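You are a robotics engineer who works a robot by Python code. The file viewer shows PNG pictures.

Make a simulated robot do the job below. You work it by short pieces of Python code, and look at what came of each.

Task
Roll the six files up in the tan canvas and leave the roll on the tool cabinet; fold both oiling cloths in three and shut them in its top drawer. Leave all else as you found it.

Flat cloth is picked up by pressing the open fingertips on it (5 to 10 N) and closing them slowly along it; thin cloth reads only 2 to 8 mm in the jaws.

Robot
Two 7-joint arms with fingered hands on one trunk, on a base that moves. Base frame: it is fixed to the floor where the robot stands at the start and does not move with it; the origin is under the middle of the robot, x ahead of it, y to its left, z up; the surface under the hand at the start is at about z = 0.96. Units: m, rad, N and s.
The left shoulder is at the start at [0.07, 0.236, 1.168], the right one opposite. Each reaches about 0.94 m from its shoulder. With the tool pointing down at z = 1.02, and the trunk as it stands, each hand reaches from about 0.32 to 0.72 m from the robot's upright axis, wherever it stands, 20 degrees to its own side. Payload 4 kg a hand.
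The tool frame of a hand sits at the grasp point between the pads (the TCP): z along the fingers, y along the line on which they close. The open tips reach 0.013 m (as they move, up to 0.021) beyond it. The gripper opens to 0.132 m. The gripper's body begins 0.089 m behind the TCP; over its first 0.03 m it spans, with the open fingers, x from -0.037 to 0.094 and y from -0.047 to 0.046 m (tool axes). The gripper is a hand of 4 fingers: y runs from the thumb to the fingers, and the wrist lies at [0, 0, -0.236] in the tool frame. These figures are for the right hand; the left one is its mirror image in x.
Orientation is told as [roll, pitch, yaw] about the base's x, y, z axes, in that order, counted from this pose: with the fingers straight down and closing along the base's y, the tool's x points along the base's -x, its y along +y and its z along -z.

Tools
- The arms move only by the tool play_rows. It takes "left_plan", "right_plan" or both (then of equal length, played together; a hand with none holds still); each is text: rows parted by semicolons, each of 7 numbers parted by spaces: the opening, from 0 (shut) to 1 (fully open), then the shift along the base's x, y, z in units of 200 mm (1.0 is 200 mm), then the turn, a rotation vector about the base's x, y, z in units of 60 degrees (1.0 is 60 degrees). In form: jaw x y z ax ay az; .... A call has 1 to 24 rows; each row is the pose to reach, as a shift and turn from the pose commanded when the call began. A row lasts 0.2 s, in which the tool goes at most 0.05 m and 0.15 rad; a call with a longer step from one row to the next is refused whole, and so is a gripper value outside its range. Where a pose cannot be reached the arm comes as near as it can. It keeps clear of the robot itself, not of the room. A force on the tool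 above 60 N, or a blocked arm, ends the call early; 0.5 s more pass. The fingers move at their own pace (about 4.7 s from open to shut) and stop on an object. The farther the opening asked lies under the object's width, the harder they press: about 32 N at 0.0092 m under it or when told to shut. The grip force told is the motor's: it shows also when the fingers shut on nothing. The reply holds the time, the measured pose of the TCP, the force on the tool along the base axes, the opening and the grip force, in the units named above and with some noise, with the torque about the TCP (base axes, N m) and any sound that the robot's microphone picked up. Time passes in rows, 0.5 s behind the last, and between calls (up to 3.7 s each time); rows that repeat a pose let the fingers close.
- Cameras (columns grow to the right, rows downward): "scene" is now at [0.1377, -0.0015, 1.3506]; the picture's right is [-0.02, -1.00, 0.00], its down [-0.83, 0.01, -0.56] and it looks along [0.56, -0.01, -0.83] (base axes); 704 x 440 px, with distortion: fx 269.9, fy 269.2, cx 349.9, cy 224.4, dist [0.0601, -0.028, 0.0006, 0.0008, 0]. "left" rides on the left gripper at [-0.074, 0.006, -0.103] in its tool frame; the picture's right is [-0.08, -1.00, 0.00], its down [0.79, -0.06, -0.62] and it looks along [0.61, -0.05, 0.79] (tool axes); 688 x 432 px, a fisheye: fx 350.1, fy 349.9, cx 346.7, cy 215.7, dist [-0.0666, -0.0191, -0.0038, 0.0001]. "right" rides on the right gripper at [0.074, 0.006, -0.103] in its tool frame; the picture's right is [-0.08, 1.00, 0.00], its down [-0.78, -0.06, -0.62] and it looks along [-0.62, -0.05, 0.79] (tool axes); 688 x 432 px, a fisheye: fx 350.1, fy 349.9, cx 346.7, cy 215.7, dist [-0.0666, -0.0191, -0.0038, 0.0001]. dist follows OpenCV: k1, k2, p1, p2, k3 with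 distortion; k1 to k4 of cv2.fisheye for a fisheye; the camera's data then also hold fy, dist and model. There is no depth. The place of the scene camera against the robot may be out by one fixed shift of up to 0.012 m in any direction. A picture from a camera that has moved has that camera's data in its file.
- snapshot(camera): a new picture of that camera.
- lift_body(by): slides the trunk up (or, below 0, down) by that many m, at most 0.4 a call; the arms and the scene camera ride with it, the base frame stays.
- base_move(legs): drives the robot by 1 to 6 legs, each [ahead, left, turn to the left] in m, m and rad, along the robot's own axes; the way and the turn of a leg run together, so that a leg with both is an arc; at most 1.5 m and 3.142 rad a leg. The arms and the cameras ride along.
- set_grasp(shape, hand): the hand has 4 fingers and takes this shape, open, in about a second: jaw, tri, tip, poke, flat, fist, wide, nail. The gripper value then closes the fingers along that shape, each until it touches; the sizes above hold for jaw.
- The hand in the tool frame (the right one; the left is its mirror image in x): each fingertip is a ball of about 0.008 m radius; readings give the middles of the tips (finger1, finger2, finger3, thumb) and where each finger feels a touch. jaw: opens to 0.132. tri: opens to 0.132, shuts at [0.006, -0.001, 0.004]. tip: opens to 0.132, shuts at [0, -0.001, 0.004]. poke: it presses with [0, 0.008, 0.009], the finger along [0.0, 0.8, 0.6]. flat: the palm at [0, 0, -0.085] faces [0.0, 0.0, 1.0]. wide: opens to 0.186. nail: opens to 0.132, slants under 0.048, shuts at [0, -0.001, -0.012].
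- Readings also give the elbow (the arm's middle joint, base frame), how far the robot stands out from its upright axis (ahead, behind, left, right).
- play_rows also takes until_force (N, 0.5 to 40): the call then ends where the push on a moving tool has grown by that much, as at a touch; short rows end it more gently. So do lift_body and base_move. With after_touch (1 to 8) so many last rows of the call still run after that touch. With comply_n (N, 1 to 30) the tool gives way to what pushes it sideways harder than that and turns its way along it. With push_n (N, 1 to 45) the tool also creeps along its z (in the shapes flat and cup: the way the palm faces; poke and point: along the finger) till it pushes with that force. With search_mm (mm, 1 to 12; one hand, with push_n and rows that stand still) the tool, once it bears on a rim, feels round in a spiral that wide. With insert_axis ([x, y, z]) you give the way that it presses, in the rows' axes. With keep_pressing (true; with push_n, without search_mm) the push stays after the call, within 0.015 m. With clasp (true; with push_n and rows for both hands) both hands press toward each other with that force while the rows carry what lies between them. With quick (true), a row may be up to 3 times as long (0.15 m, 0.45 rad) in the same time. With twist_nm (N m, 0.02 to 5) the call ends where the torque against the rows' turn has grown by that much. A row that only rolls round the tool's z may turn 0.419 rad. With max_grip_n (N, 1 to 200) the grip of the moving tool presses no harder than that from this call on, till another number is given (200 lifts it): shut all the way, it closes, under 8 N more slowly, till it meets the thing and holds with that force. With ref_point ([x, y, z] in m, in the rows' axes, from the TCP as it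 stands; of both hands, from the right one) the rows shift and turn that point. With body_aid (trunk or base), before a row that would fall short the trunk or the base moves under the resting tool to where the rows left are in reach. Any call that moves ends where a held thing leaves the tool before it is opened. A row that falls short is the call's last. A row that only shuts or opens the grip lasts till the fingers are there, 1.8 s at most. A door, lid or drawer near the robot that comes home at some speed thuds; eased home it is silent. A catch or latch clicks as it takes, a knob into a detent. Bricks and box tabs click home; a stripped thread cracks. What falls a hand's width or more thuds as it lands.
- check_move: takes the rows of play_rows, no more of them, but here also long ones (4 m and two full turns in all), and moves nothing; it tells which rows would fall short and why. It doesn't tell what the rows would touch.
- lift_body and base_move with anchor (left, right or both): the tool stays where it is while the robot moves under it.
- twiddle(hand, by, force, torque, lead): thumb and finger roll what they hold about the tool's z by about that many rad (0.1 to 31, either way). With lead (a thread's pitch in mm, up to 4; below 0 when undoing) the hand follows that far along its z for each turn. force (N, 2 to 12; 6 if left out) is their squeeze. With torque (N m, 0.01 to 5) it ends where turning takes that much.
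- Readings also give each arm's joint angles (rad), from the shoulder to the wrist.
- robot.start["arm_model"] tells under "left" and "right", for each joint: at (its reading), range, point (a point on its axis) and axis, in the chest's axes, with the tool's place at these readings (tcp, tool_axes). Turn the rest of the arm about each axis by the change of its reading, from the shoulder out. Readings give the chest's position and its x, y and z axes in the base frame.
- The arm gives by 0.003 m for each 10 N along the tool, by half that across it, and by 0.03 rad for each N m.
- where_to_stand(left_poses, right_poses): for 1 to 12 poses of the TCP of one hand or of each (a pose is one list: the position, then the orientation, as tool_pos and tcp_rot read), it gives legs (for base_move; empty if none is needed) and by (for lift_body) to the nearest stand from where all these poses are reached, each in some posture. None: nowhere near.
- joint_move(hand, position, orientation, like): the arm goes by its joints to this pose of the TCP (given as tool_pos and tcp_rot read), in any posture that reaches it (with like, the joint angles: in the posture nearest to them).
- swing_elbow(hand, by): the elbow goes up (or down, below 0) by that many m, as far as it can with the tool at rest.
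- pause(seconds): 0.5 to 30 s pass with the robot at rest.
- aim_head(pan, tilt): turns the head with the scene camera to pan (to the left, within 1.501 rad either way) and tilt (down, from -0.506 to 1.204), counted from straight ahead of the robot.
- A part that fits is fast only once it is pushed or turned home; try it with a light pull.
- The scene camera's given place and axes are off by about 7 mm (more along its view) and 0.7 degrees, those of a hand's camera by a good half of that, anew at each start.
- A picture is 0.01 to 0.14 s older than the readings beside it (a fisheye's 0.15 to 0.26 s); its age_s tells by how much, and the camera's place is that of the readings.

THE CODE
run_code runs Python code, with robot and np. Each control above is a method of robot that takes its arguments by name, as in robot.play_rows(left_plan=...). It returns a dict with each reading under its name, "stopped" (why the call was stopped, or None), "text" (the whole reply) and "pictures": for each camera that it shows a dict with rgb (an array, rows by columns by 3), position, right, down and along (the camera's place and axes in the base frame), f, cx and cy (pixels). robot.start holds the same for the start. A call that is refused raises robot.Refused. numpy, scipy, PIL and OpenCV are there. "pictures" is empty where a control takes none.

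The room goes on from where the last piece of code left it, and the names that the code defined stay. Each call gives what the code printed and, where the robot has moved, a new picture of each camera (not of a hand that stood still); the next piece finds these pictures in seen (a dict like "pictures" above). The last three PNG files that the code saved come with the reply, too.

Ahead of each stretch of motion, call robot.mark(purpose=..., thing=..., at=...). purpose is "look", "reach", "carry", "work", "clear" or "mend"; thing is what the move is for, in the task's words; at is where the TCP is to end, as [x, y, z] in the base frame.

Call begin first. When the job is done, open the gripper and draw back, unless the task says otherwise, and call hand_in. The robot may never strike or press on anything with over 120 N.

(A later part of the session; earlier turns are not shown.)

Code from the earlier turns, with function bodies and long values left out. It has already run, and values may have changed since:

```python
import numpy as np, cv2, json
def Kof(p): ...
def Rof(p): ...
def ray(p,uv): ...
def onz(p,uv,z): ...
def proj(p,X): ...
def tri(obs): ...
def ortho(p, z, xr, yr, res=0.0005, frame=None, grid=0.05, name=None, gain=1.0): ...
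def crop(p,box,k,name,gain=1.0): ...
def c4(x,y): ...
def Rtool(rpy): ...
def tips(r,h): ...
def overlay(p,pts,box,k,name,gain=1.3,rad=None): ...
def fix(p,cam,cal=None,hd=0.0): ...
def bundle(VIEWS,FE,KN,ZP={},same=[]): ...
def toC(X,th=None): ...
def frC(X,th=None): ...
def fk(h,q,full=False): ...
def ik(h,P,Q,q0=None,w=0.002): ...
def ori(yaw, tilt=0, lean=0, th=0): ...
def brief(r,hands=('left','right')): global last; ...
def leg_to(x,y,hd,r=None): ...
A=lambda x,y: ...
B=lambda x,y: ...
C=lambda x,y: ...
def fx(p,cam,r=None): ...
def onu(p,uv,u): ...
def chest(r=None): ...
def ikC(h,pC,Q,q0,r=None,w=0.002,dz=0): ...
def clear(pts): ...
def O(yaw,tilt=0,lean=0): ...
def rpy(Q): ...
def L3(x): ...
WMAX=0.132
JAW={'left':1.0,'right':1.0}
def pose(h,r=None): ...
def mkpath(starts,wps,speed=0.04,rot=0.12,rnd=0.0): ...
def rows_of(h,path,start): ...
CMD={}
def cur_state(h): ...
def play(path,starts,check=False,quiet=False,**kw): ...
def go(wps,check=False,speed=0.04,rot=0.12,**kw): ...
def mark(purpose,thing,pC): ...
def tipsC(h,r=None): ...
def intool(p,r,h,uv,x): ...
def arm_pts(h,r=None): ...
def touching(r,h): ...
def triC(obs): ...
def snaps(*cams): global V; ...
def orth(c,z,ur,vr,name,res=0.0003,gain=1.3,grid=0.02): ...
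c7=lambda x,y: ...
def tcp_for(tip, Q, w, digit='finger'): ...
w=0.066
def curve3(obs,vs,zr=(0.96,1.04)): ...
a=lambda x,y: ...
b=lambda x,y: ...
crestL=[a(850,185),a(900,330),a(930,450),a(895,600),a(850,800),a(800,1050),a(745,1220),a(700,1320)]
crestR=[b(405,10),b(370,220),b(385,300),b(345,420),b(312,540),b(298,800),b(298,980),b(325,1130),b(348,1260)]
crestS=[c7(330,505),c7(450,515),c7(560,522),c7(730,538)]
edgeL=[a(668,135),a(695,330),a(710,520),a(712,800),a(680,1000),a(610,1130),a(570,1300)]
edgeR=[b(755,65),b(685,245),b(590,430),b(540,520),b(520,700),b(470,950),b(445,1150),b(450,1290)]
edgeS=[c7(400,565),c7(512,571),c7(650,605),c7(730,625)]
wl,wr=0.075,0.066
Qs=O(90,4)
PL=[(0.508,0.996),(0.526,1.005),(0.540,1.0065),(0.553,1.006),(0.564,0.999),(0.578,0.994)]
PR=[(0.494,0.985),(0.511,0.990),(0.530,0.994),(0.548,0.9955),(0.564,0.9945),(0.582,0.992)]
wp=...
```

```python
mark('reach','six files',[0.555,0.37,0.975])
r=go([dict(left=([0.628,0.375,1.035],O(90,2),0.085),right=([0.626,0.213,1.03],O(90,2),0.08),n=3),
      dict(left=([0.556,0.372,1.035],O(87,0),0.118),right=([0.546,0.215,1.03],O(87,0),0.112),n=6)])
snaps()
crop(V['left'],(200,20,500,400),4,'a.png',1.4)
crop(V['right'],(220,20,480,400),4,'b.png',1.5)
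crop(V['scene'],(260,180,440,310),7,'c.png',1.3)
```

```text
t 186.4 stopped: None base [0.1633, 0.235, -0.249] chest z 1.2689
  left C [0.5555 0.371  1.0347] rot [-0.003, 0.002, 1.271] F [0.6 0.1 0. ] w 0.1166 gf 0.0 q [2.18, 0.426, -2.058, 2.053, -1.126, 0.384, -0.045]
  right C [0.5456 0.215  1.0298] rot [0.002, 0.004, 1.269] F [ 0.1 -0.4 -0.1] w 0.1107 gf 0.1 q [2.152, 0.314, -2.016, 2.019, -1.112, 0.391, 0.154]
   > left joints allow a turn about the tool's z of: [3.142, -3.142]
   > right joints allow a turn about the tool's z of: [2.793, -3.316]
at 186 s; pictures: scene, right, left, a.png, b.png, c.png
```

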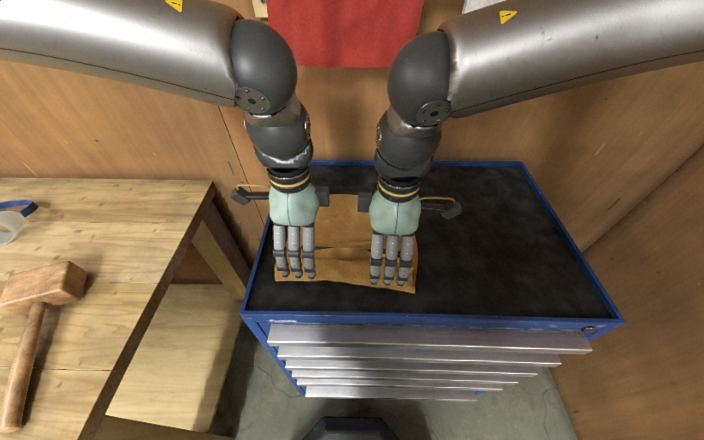

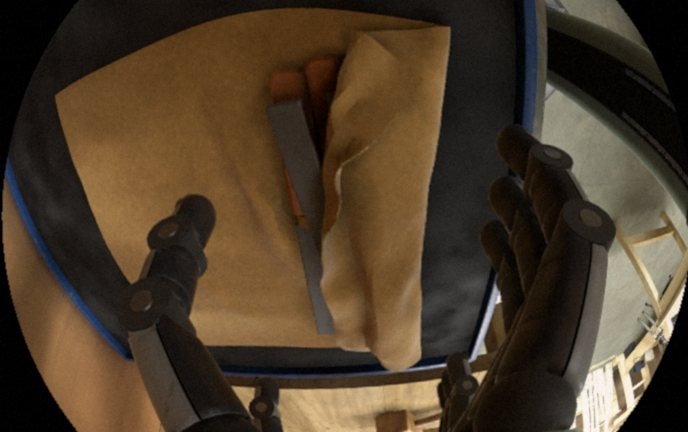

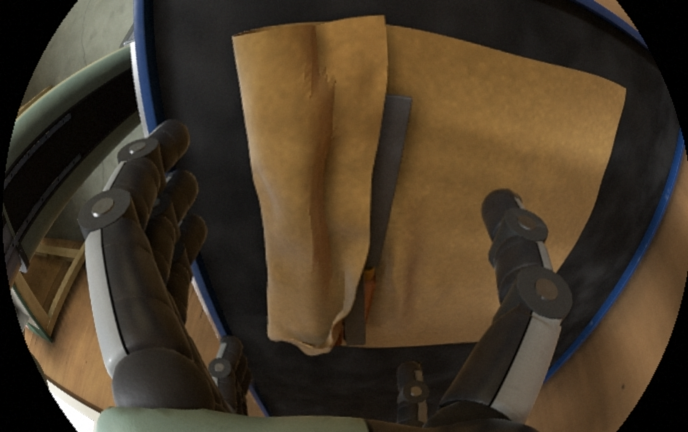

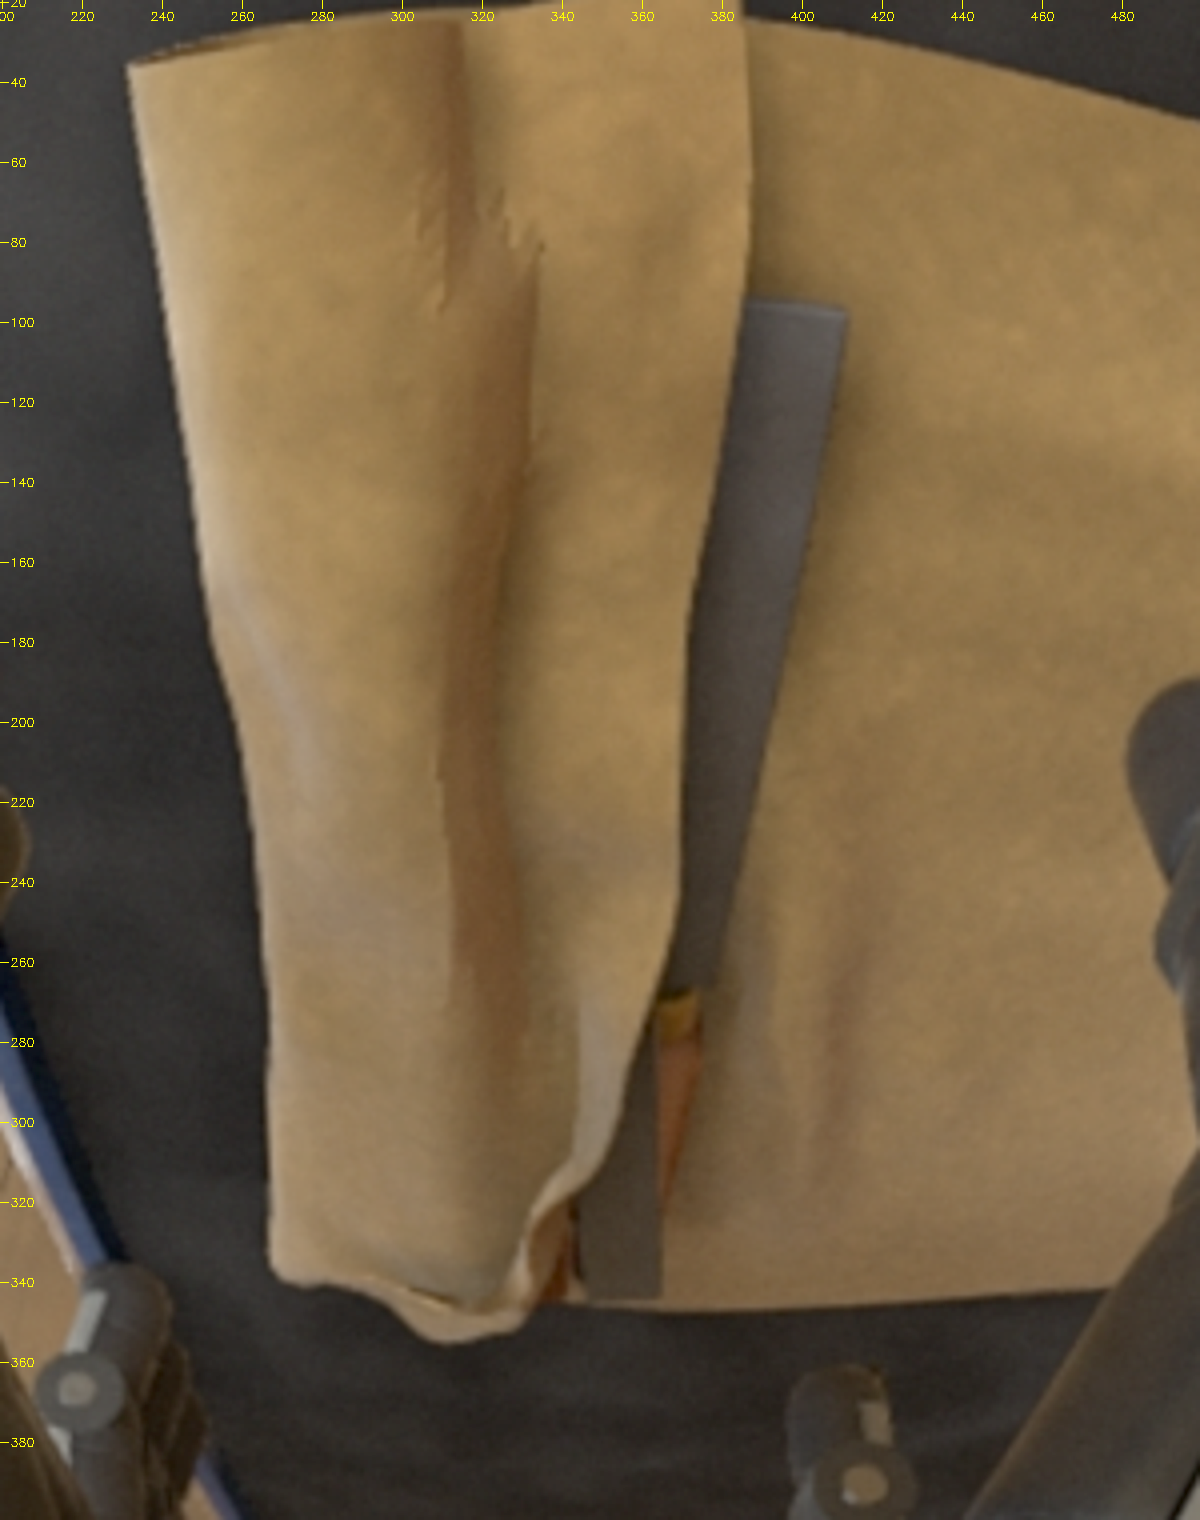

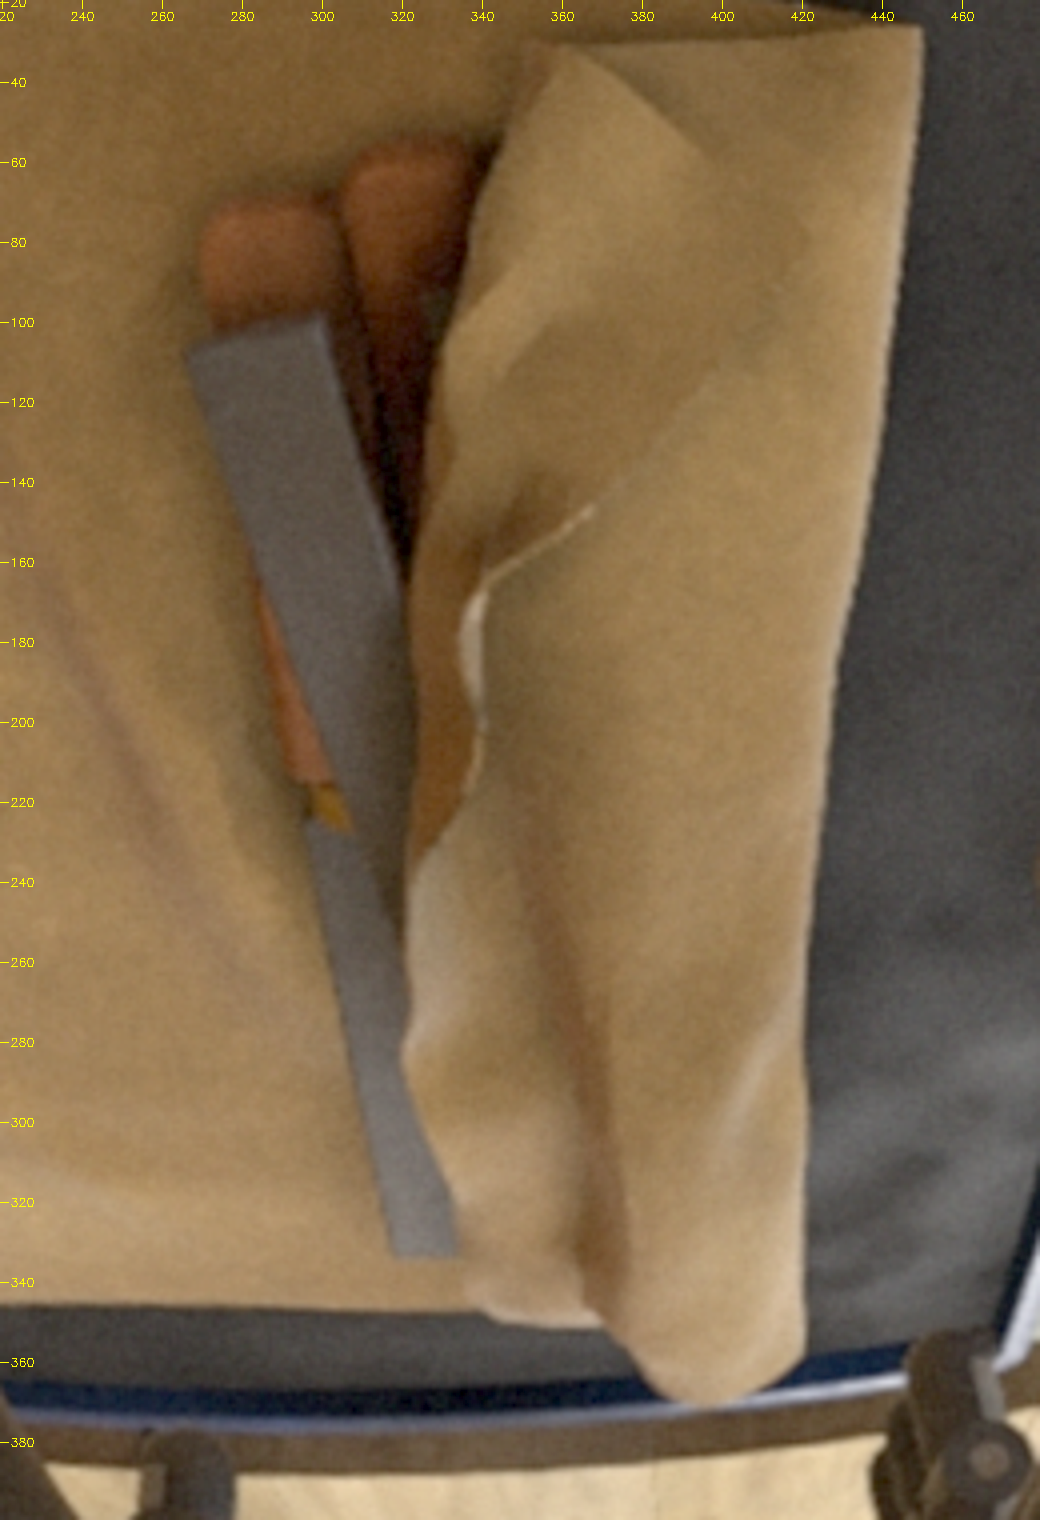

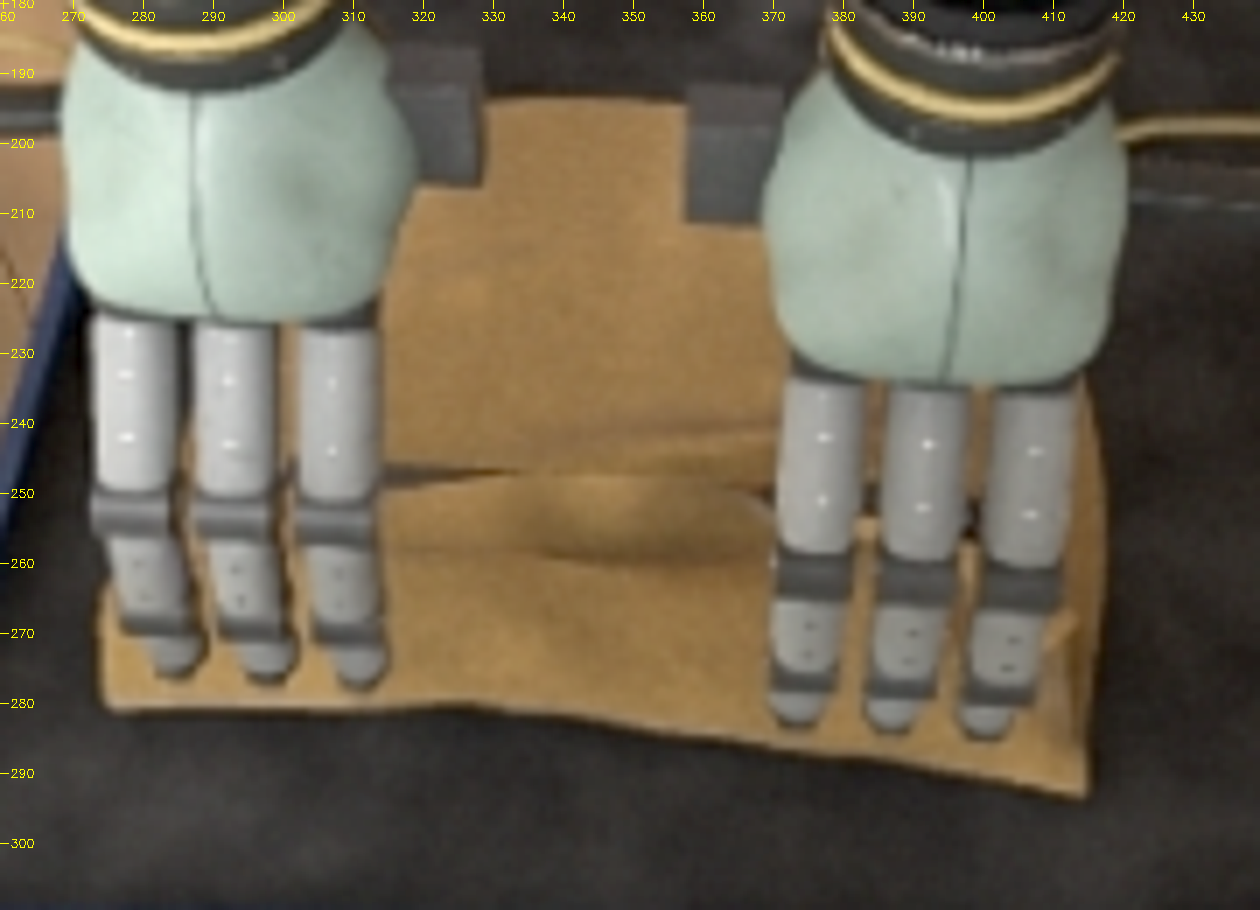

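```python
r=go([dict(left=([0.556,0.352,1.0],O(87,-1),0.118),right=([0.543,0.232,1.0],O(87,-1),0.112),n=2),
      dict(left=([0.556,0.352,0.9752],None,None),right=([0.543,0.232,0.9748],None,None),n=3)],check=True)
r=go([dict(left=([0.556,0.362,1.0],O(87,-1),0.118),right=([0.543,0.228,1.0],O(87,-1),0.112),n=2),
      dict(left=([0.556,0.362,0.9752],None,None),right=([0.543,0.228,0.9748],None,None),n=3)])
mark('work','six files',[0.542,0.362,0.975])
r=go([dict(left=([0.543,0.362,0.975],O(88,-1),0.060),right=([0.538,0.228,0.9748],O(88,-1),0.058),n=12),dict(left=(None,None,None),right=(None,None,None),n=2)],max_grip_n=8)
print(tipsC('left'),tipsC('right'))
```

```text
5 rows; every row is in reach
left fingertips at the last pose, as now bent (base frame): [[0.568, 0.245, 0.971], [0.561, 0.223, 0.971], [0.555, 0.201, 0.971], [0.691, 0.182, 0.971]]
right fingertips at the last pose, as now bent (base frame): [[0.516, 0.087, 0.97], [0.523, 0.109, 0.97], [0.53, 0.13, 0.97], [0.645, 0.07, 0.971]]
t 187.8 stopped: None base [0.1633, 0.235, -0.249] chest z 1.268
  left C [0.5556 0.3605 0.9745] rot [0.017, 0.002, 1.271] F [ 0.3 -0.5  0.3] w 0.1169 gf 0.1 q [2.065, 0.367, -2.115, 2.014, -1.059, 0.283, -0.033]
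  right C [0.5431 0.2271 0.9749] rot [0.012, 0.003, 1.269] F [ 0.4 -0.6 -0.2] w 0.1107 gf 0.0 q [2.053, 0.253, -2.07, 1.993, -1.052, 0.288, 0.176]
   > left joints allow a turn about the tool's z of: [3.142, -3.142]
   > right joints allow a turn about the tool's z of: [2.793, -3.316]
t 190.5 stopped: stopped in row 13 (right hand): the held thing left the tool; the commanded pose is now the measured one base [0.1633, 0.235, -0.249] chest z 1.2679
  left C [0.5422 0.3607 0.9747] rot [0.017, 0.002, 1.29] F [ 1.2 -0.2  0.4] w 0.0725 gf 4.9 q [2.065, 0.38, -2.101, 2.059, -1.066, 0.267, 0.019]
  right C [0.5382 0.2278 0.9747] rot [0.014, 0.005, 1.286] F [-0.2 -0.4  0. ] w 0.0626 gf 7.8 q [2.053, 0.253, -2.066, 2.005, -1.052, 0.286, 0.173]
   > left_touch: [-, -, -, [-0.0014, -0.0454, 0.0082]]
   > right_touch: [-, -, -, [-0.0013, -0.0352, 0.0033]]
   > left joints allow a turn about the tool's z of: [3.142, -2.967]
   > right joints allow a turn about the tool's z of: [2.793, -3.316]
   > stopped in row 13 (right hand): the held thing left the tool; the commanded pose is now the measured one
[[0.502  0.3852 0.9699]
 [0.5015 0.3623 0.9704]
 [0.4997 0.3382 0.9707]
 [0.5948 0.3589 0.9702]] [[0.5005 0.2058 0.9698]
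 [0.4997 0.2291 0.9698]
 [0.4998 0.252  0.9704]
 [0.58   0.2264 0.9702]]
at 191 s; pictures: scene, right, left
```

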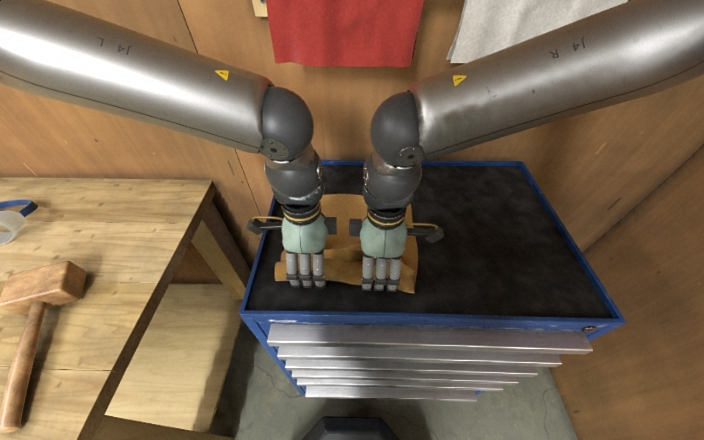

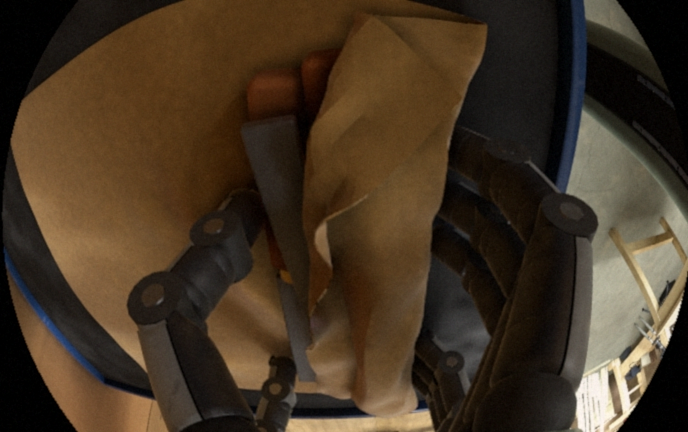

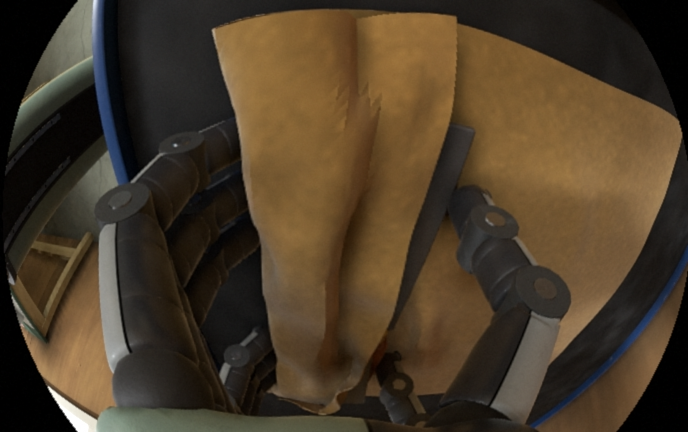

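```python
r=go([dict(left=([0.542,0.361,0.9747],O(88,-1),0.058),right=([0.538,0.228,0.9747],O(88,-1),0.056),n=5,jump=True)],max_grip_n=9)
print(tipsC('left'),tipsC('right'))
snaps('left','right')
crop(V['left'],(150,0,560,432),3,'a.png',1.4)
```

```text
t 193.2 stopped: None base [0.1633, 0.235, -0.249] chest z 1.268
  left C [0.543  0.3608 0.9762] rot [0.012, 0.002, 1.29] F [1.9 0.3 4.1] w 0.058 gf 0.0 q [2.068, 0.38, -2.101, 2.063, -1.066, 0.264, 0.021]
  right C [0.5382 0.2277 0.9746] rot [0.01, 0.005, 1.286] F [ 0.2 -0.8 -0.4] w 0.0601 gf 9.4 q [2.053, 0.253, -2.066, 2.007, -1.052, 0.284, 0.173]
   > left_touch: [-, -, -, [-0.0004, -0.0395, 0.012]]
   > right_touch: [-, -, -, [-0.0012, -0.0353, 0.0045]]
   > left joints allow a turn about the tool's z of: [3.142, -2.967]
   > right joints allow a turn about the tool's z of: [2.793, -3.316]
[[0.5069 0.3855 0.9707]
 [0.5057 0.3618 0.9717]
 [0.5062 0.339  0.9713]
 [0.5812 0.3597 0.9716]] [[0.5027 0.2066 0.9704]
 [0.5024 0.2289 0.97  ]
 [0.503  0.2523 0.9701]
 [0.58   0.2263 0.9703]]
at 193 s; pictures: scene, left, a.png
```

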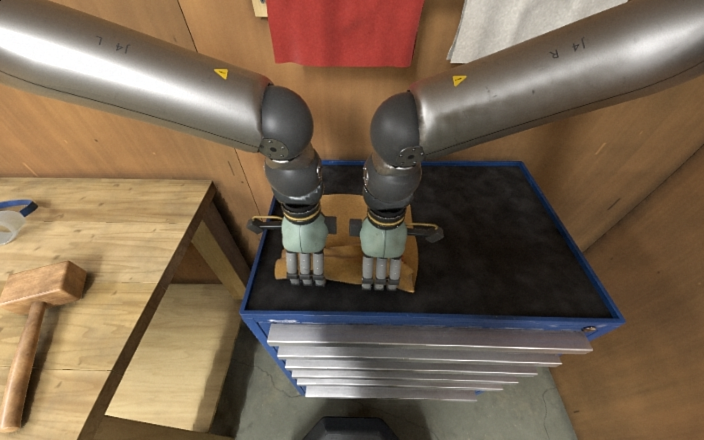

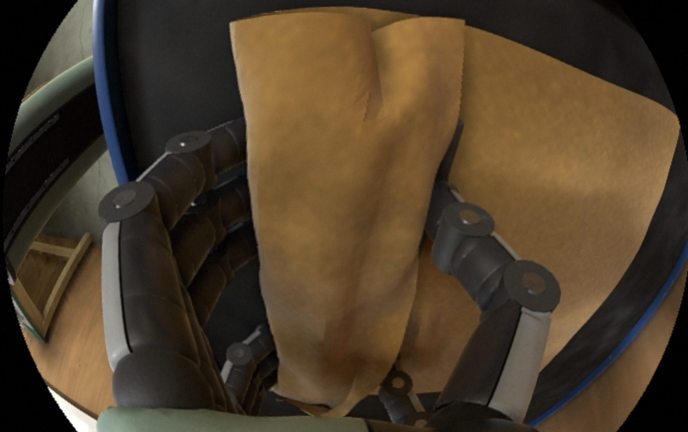

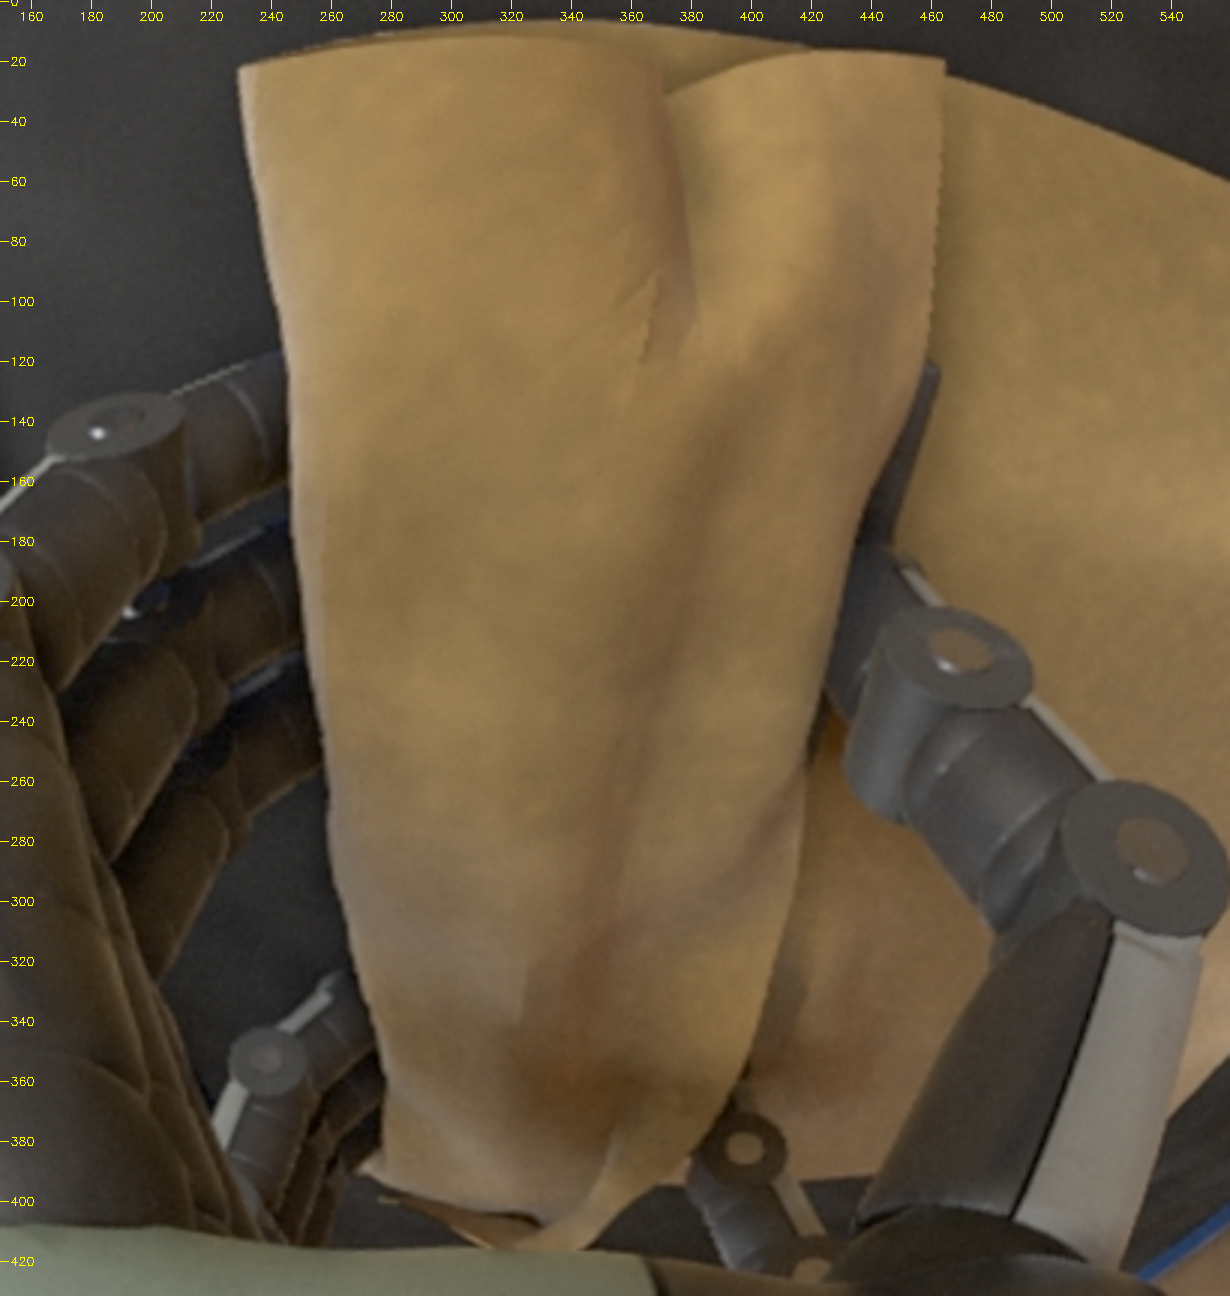

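```python
mark('clear','six files',[0.56,0.39,1.03])
r=go([dict(left=([0.544,0.361,0.979],None,0.060),right=(None,None,0.07),n=1),dict(left=([0.546,0.361,0.980],None,0.088),right=([0.539,0.228,0.977],None,0.086),n=4,jump=True),
      dict(left=([0.549,0.365,1.025],None,0.09),right=([0.542,0.23,1.022],None,0.086),n=3),
      dict(left=([0.60,0.41,1.03],O(90,0),0.07),right=(tcp_for([0.528,0.27,1.015],O(90,4),0.07),O(90,4),0.07),n=4)],max_grip_n=200)
snaps()
crop(V['right'],(300,0,600,400),3,'b.png',1.5)
orth('right',0.988,(0.46,0.64),(0.14,0.36),'a.png')
crop(V['scene'],(260,180,440,310),7,'c.png',1.3)
```

```text
t 197.5 stopped: None base [0.1633, 0.235, -0.249] chest z 1.2679
  left C [0.6002 0.4104 1.0297] rot [0.002, -0.002, 1.32] F [ 0.1 -0.2  0.3] w 0.0698 gf 0.1 q [2.178, 0.464, -2.145, 1.923, -1.131, 0.407, -0.182]
  right C [0.5701 0.269  1.0234] rot [-0.067, -0.003, 1.32] F [ 0.  -0.5  0.1] w 0.0694 gf 0.1 q [2.121, 0.168, -1.995, 1.894, -1.098, 0.344, 0.14]
   > left joints allow a turn about the tool's z of: [2.967, -3.142]
   > right joints allow a turn about the tool's z of: [2.967, -3.316]
at 198 s; pictures: scene, right, left, b.png, a.png, c.png
```

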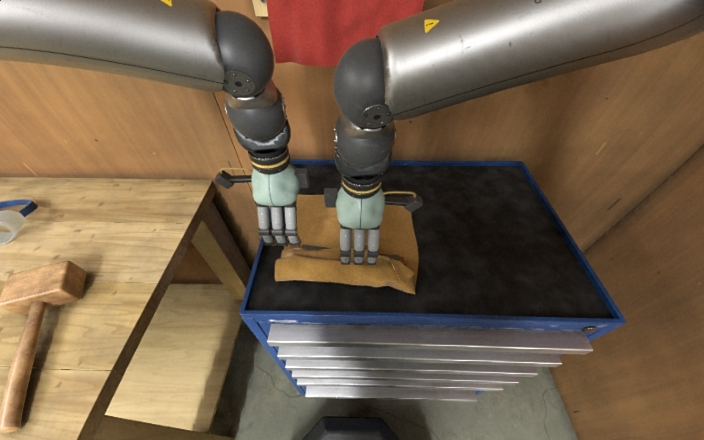

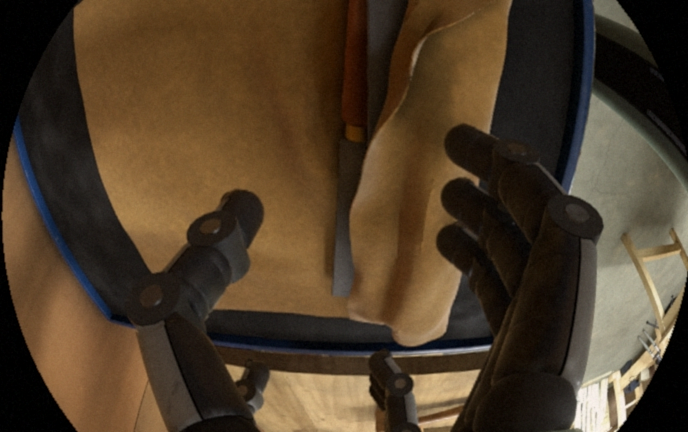

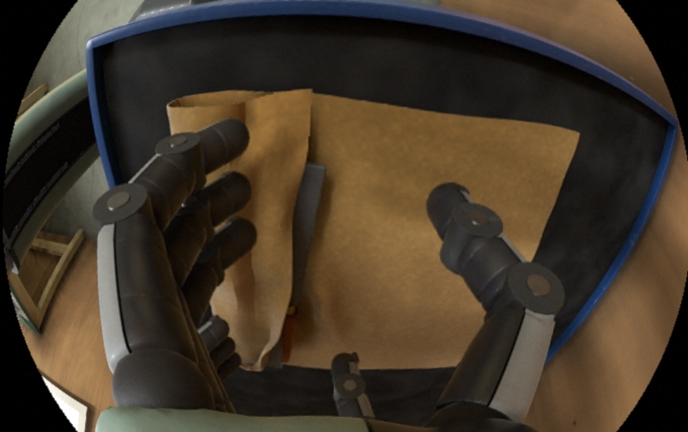

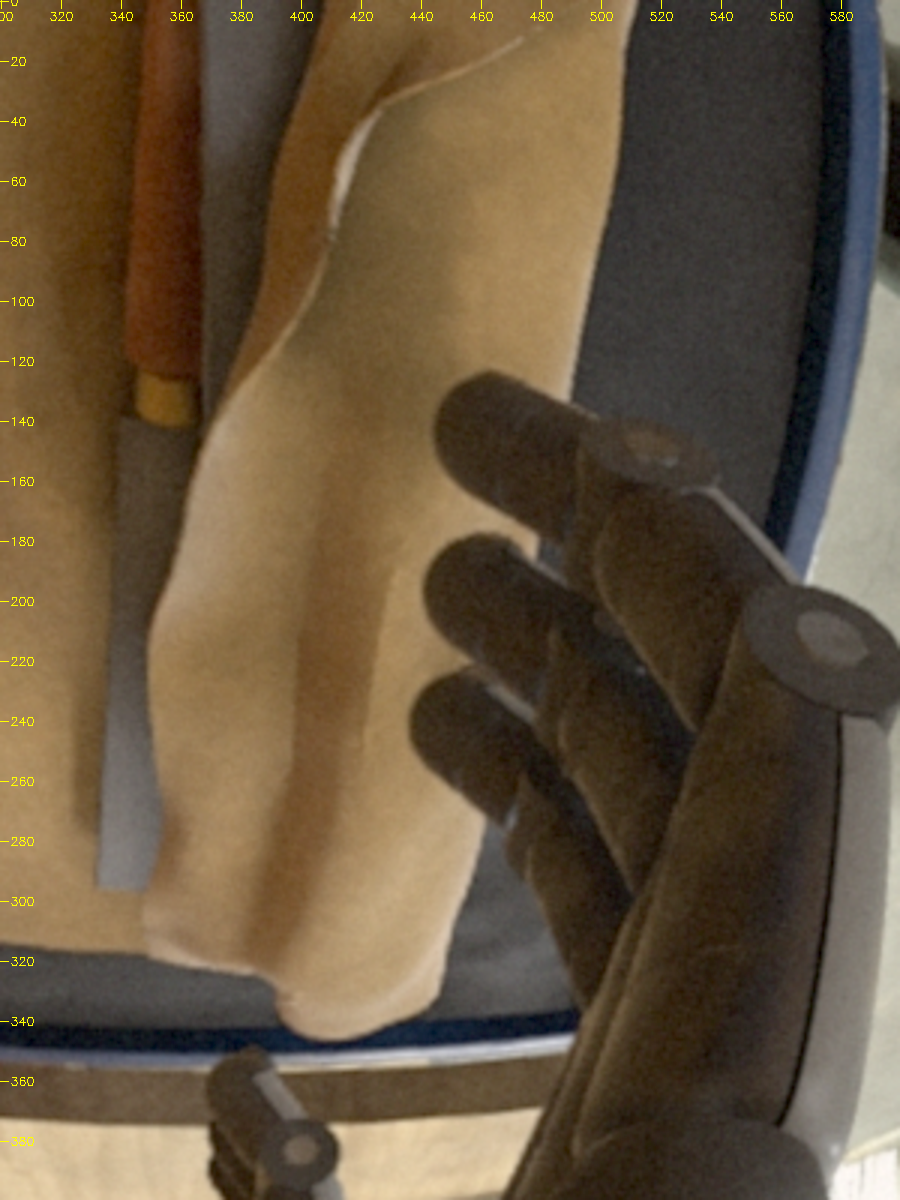

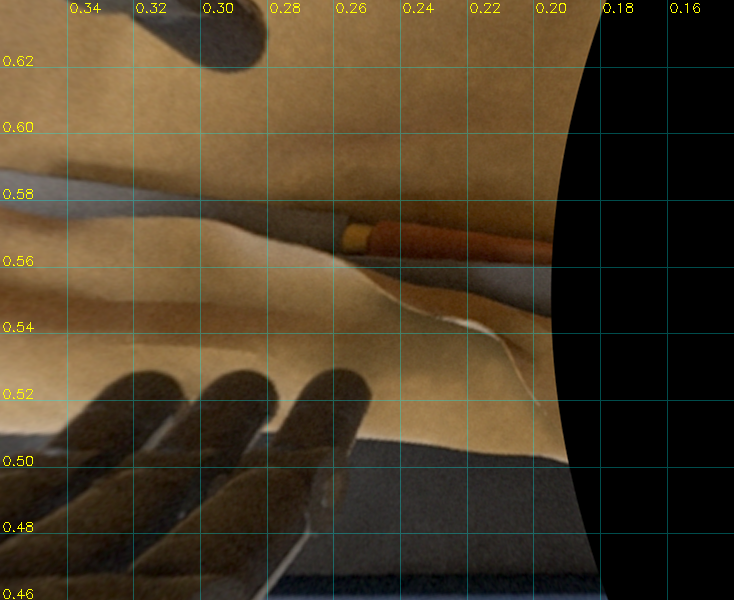

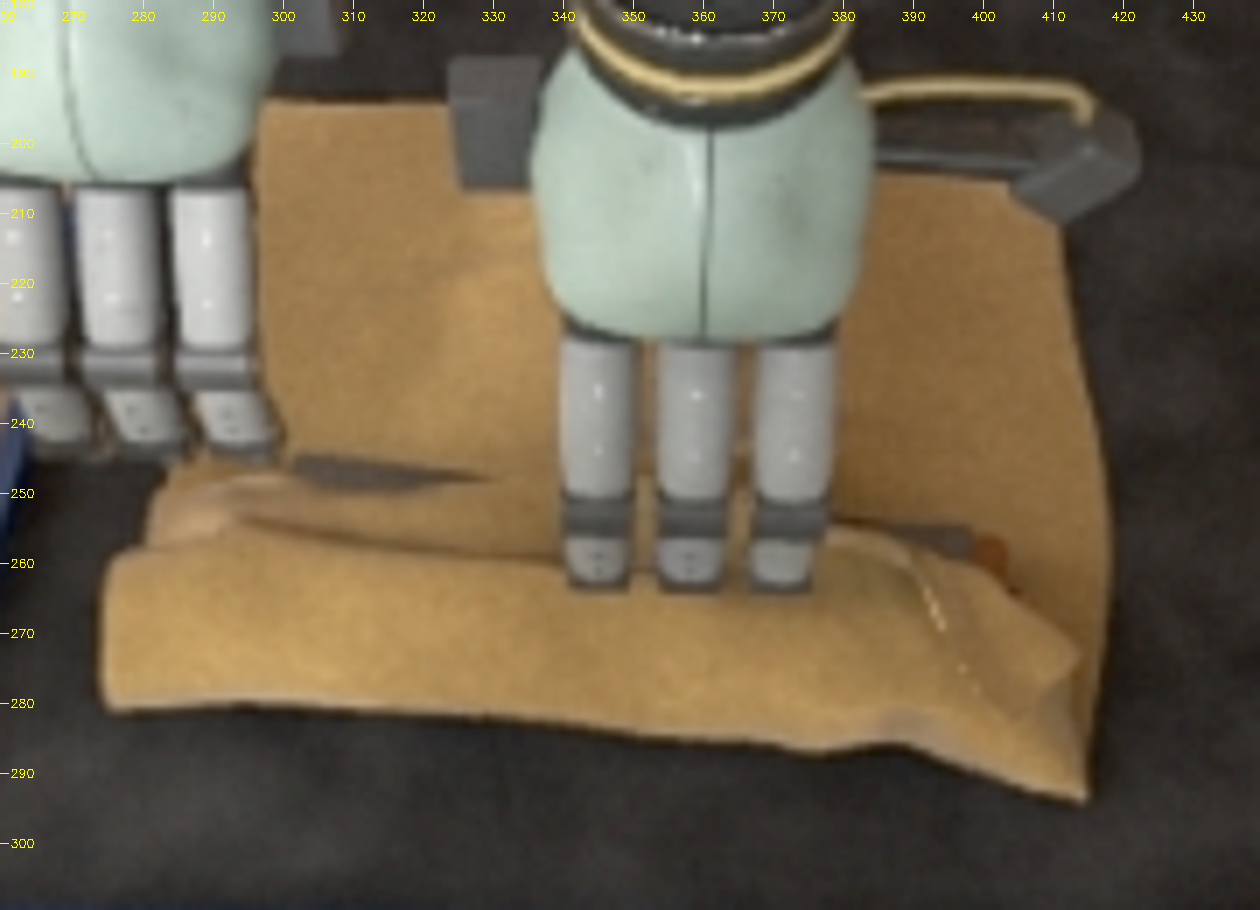

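```python
snaps('scene','left','right')
from PIL import Image
for c in ('scene','left','right'):
    Image.fromarray(V[c]['rgb']).save(f'/tmp/cur_{c}.png')
```

```text
at 198 s; pictures: cur_scene.png, cur_left.png, cur_right.png
```

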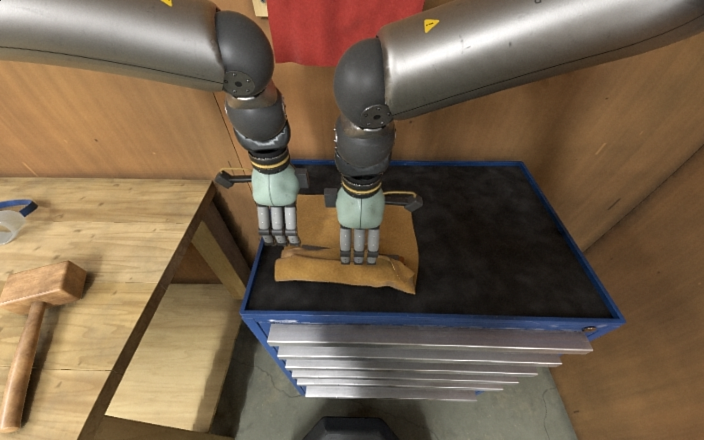

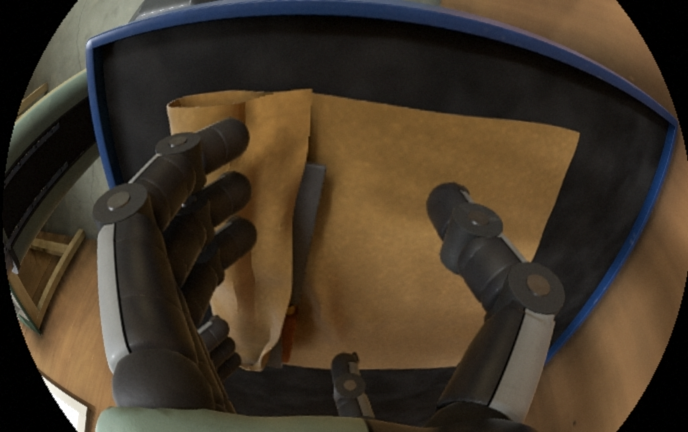

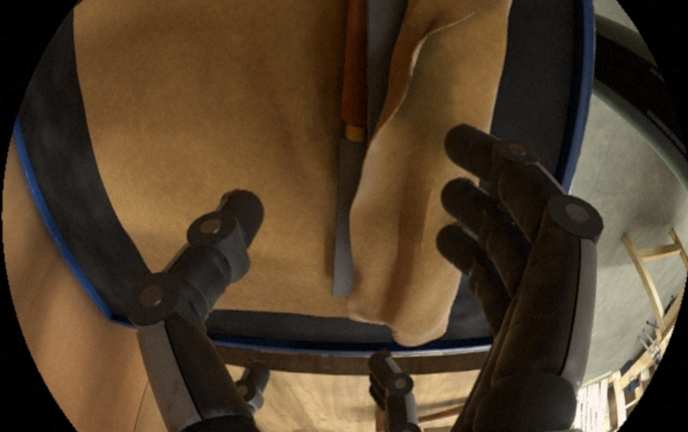

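```python
snaps('scene','left','right')
orth('left',0.975,(0.46,0.80),(0.10,0.47),'/tmp/o_l.png',res=0.0005)
orth('right',0.975,(0.46,0.80),(0.10,0.47),'/tmp/o_r.png',res=0.0005)
crop(V['scene'],(250,170,450,320),5,'/tmp/o_s.png',1.2)
print(pose('left'),pose('right'))
print(tipsC('left'),tipsC('right'))
```

```text
(array([0.6002, 0.4104, 1.0297]), array([[-0.2482, -0.9687, -0.0014],
       [-0.9687,  0.2482,  0.0024],
       [-0.002 ,  0.002 , -1.    ]])) (array([0.5701, 0.269 , 1.0234]), array([[-0.2482, -0.9665,  0.0656],
       [-0.9687,  0.2478, -0.0137],
       [-0.003 , -0.0669, -0.9978]]))
[[0.5582 0.4332 1.0242]
 [0.557  0.4108 1.0249]
 [0.5581 0.3874 1.0245]
 [0.6441 0.4101 1.0257]] [[0.5288 0.2464 1.0159]
 [0.528  0.2689 1.0156]
 [0.5274 0.2922 1.015 ]
 [0.6139 0.2691 1.0217]]
at 198 s; pictures: o_l.png, o_r.png, o_s.png
```

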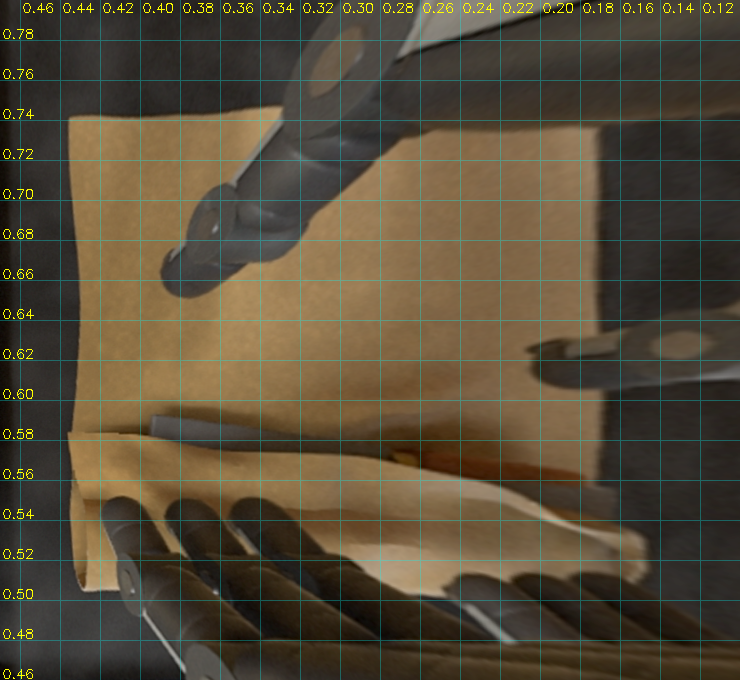

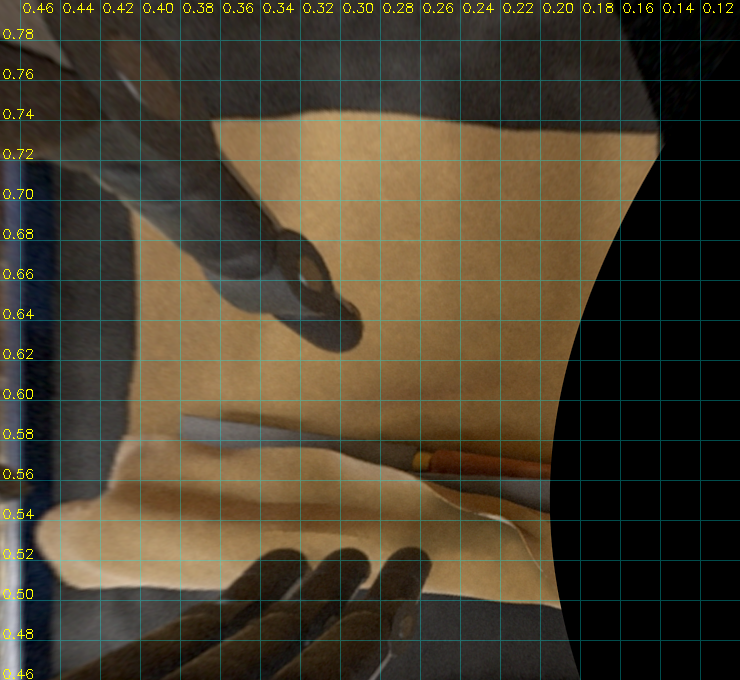

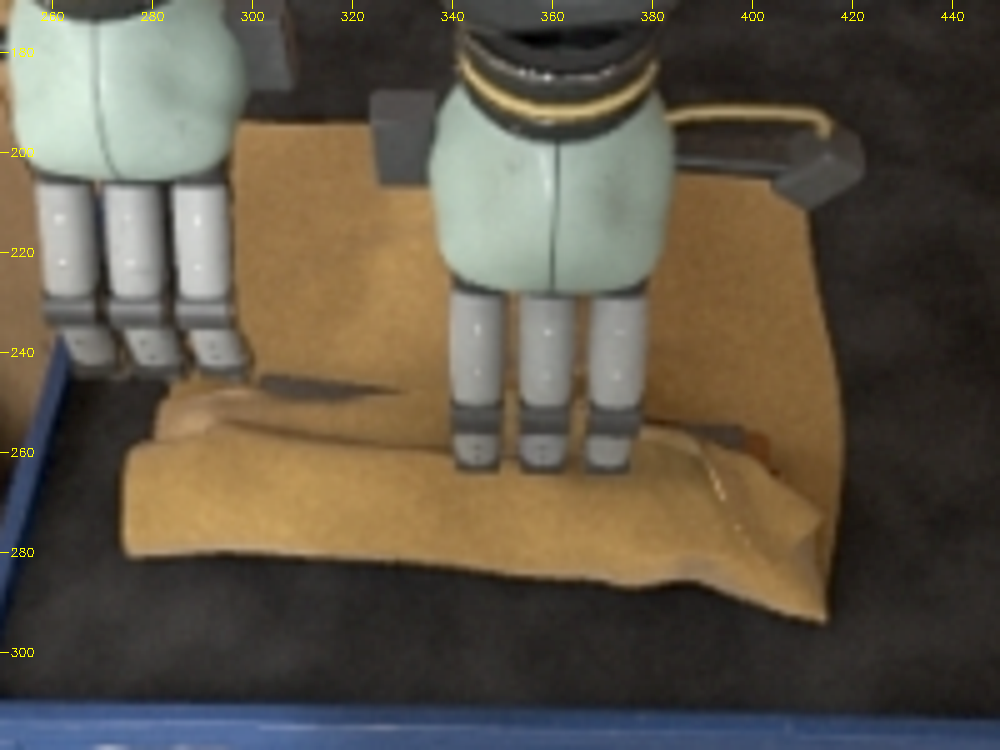

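```python
orth('left',0.961,(0.68,0.80),(0.10,0.47),'/tmp/o_l.png',res=0.0004)
orth('right',0.961,(0.68,0.80),(0.10,0.47),'/tmp/o_r.png',res=0.0004)
for h,v in (('left',0.372),('right',0.195)):
    q0=np.array(last[h+'_joint angles'])
    for (u,z,t) in ((0.725,0.974,0),(0.66,1.08,0),(0.58,1.10,5),(0.5,1.05,10),(0.48,1.0,15),(0.48,1.0,25),(0.445,1.0,0),(0.445,1.0,10),(0.445,1.0,20)):
        q,e,er,pts=ikC(h,(u,v,z),O(90,t),q0)
        print(h,u,z,t,np.round(q,2),round(e,4),round(er,3),'clr',round(clear(pts),3))
        q0=q
print(WMAX,JAW,CMD.keys())
```

```text
left 0.725 0.974 0 [ 1.97  0.15 -2.29  1.3  -1.03  0.55 -0.41] 0.0 0.0 clr 0.018
left 0.66 1.08 0 [ 2.21  0.27 -2.17  1.6  -1.15  0.6  -0.3 ] 0.0 0.0 clr 0.063
left 0.58 1.1 5 [ 2.32  0.42 -2.06  2.   -1.15  0.47 -0.04] 0.0 0.0 clr 0.163
left 0.5 1.05 10 [ 2.3   0.45 -2.01  2.36 -1.09  0.22  0.29] 0.0 0.0 clr 0.264
left 0.48 1.0 15 [ 2.21  0.36 -2.06  2.48 -1.08 -0.05  0.45] 0.0 0.0 clr 0.305
left 0.48 1.0 25 [ 1.96  0.32 -1.83  2.49 -1.45 -0.19  0.59] 0.0116 0.061 clr 0.318
left 0.445 1.0 0 [ 1.92  0.51 -1.76  2.39 -1.34  0.19  0.31] 0.0 0.0 clr 0.279
left 0.445 1.0 10 [ 1.87  0.45 -1.69  2.49 -1.45  0.04  0.46] 0.0031 0.018 clr 0.31
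left 0.445 1.0 20 [ 1.94  0.31 -1.77  2.49 -1.45 -0.04  0.6 ] 0.0175 0.097 clr 0.322
right 0.725 0.974 0 [ 1.98  0.09 -2.32  1.29 -0.98  0.59 -0.35] 0.0 0.0 clr 0.018
right 0.66 1.08 0 [ 2.23  0.21 -2.19  1.58 -1.1   0.63 -0.25] 0.0 0.0 clr 0.063
right 0.58 1.1 5 [ 2.34  0.35 -2.07  1.97 -1.1   0.49  0.01] 0.0 0.0 clr 0.164
right 0.5 1.05 10 [ 2.32  0.37 -2.02  2.33 -1.05  0.24  0.34] 0.0 0.0 clr 0.264
right 0.48 1.0 15 [ 2.23  0.27 -2.06  2.44 -1.04 -0.02  0.5 ] 0.0 0.0 clr 0.306
right 0.48 1.0 25 [ 1.97  0.24 -1.82  2.49 -1.45 -0.2   0.67] 0.0056 0.029 clr 0.327
right 0.445 1.0 0 [ 1.91  0.43 -1.75  2.36 -1.33  0.2   0.35] 0.0 0.0 clr 0.279
right 0.445 1.0 10 [ 1.94  0.37 -1.75  2.48 -1.36  0.03  0.53] 0.0 0.0 clr 0.314
right 0.445 1.0 20 [ 1.95  0.23 -1.76  2.49 -1.45 -0.06  0.68] 0.0115 0.063 clr 0.331
0.132 {'left': 0.5303030303030303, 'right': 0.5303030303030303} dict_keys(['left', 'right'])
at 198 s; pictures: o_l.png, o_r.png
```

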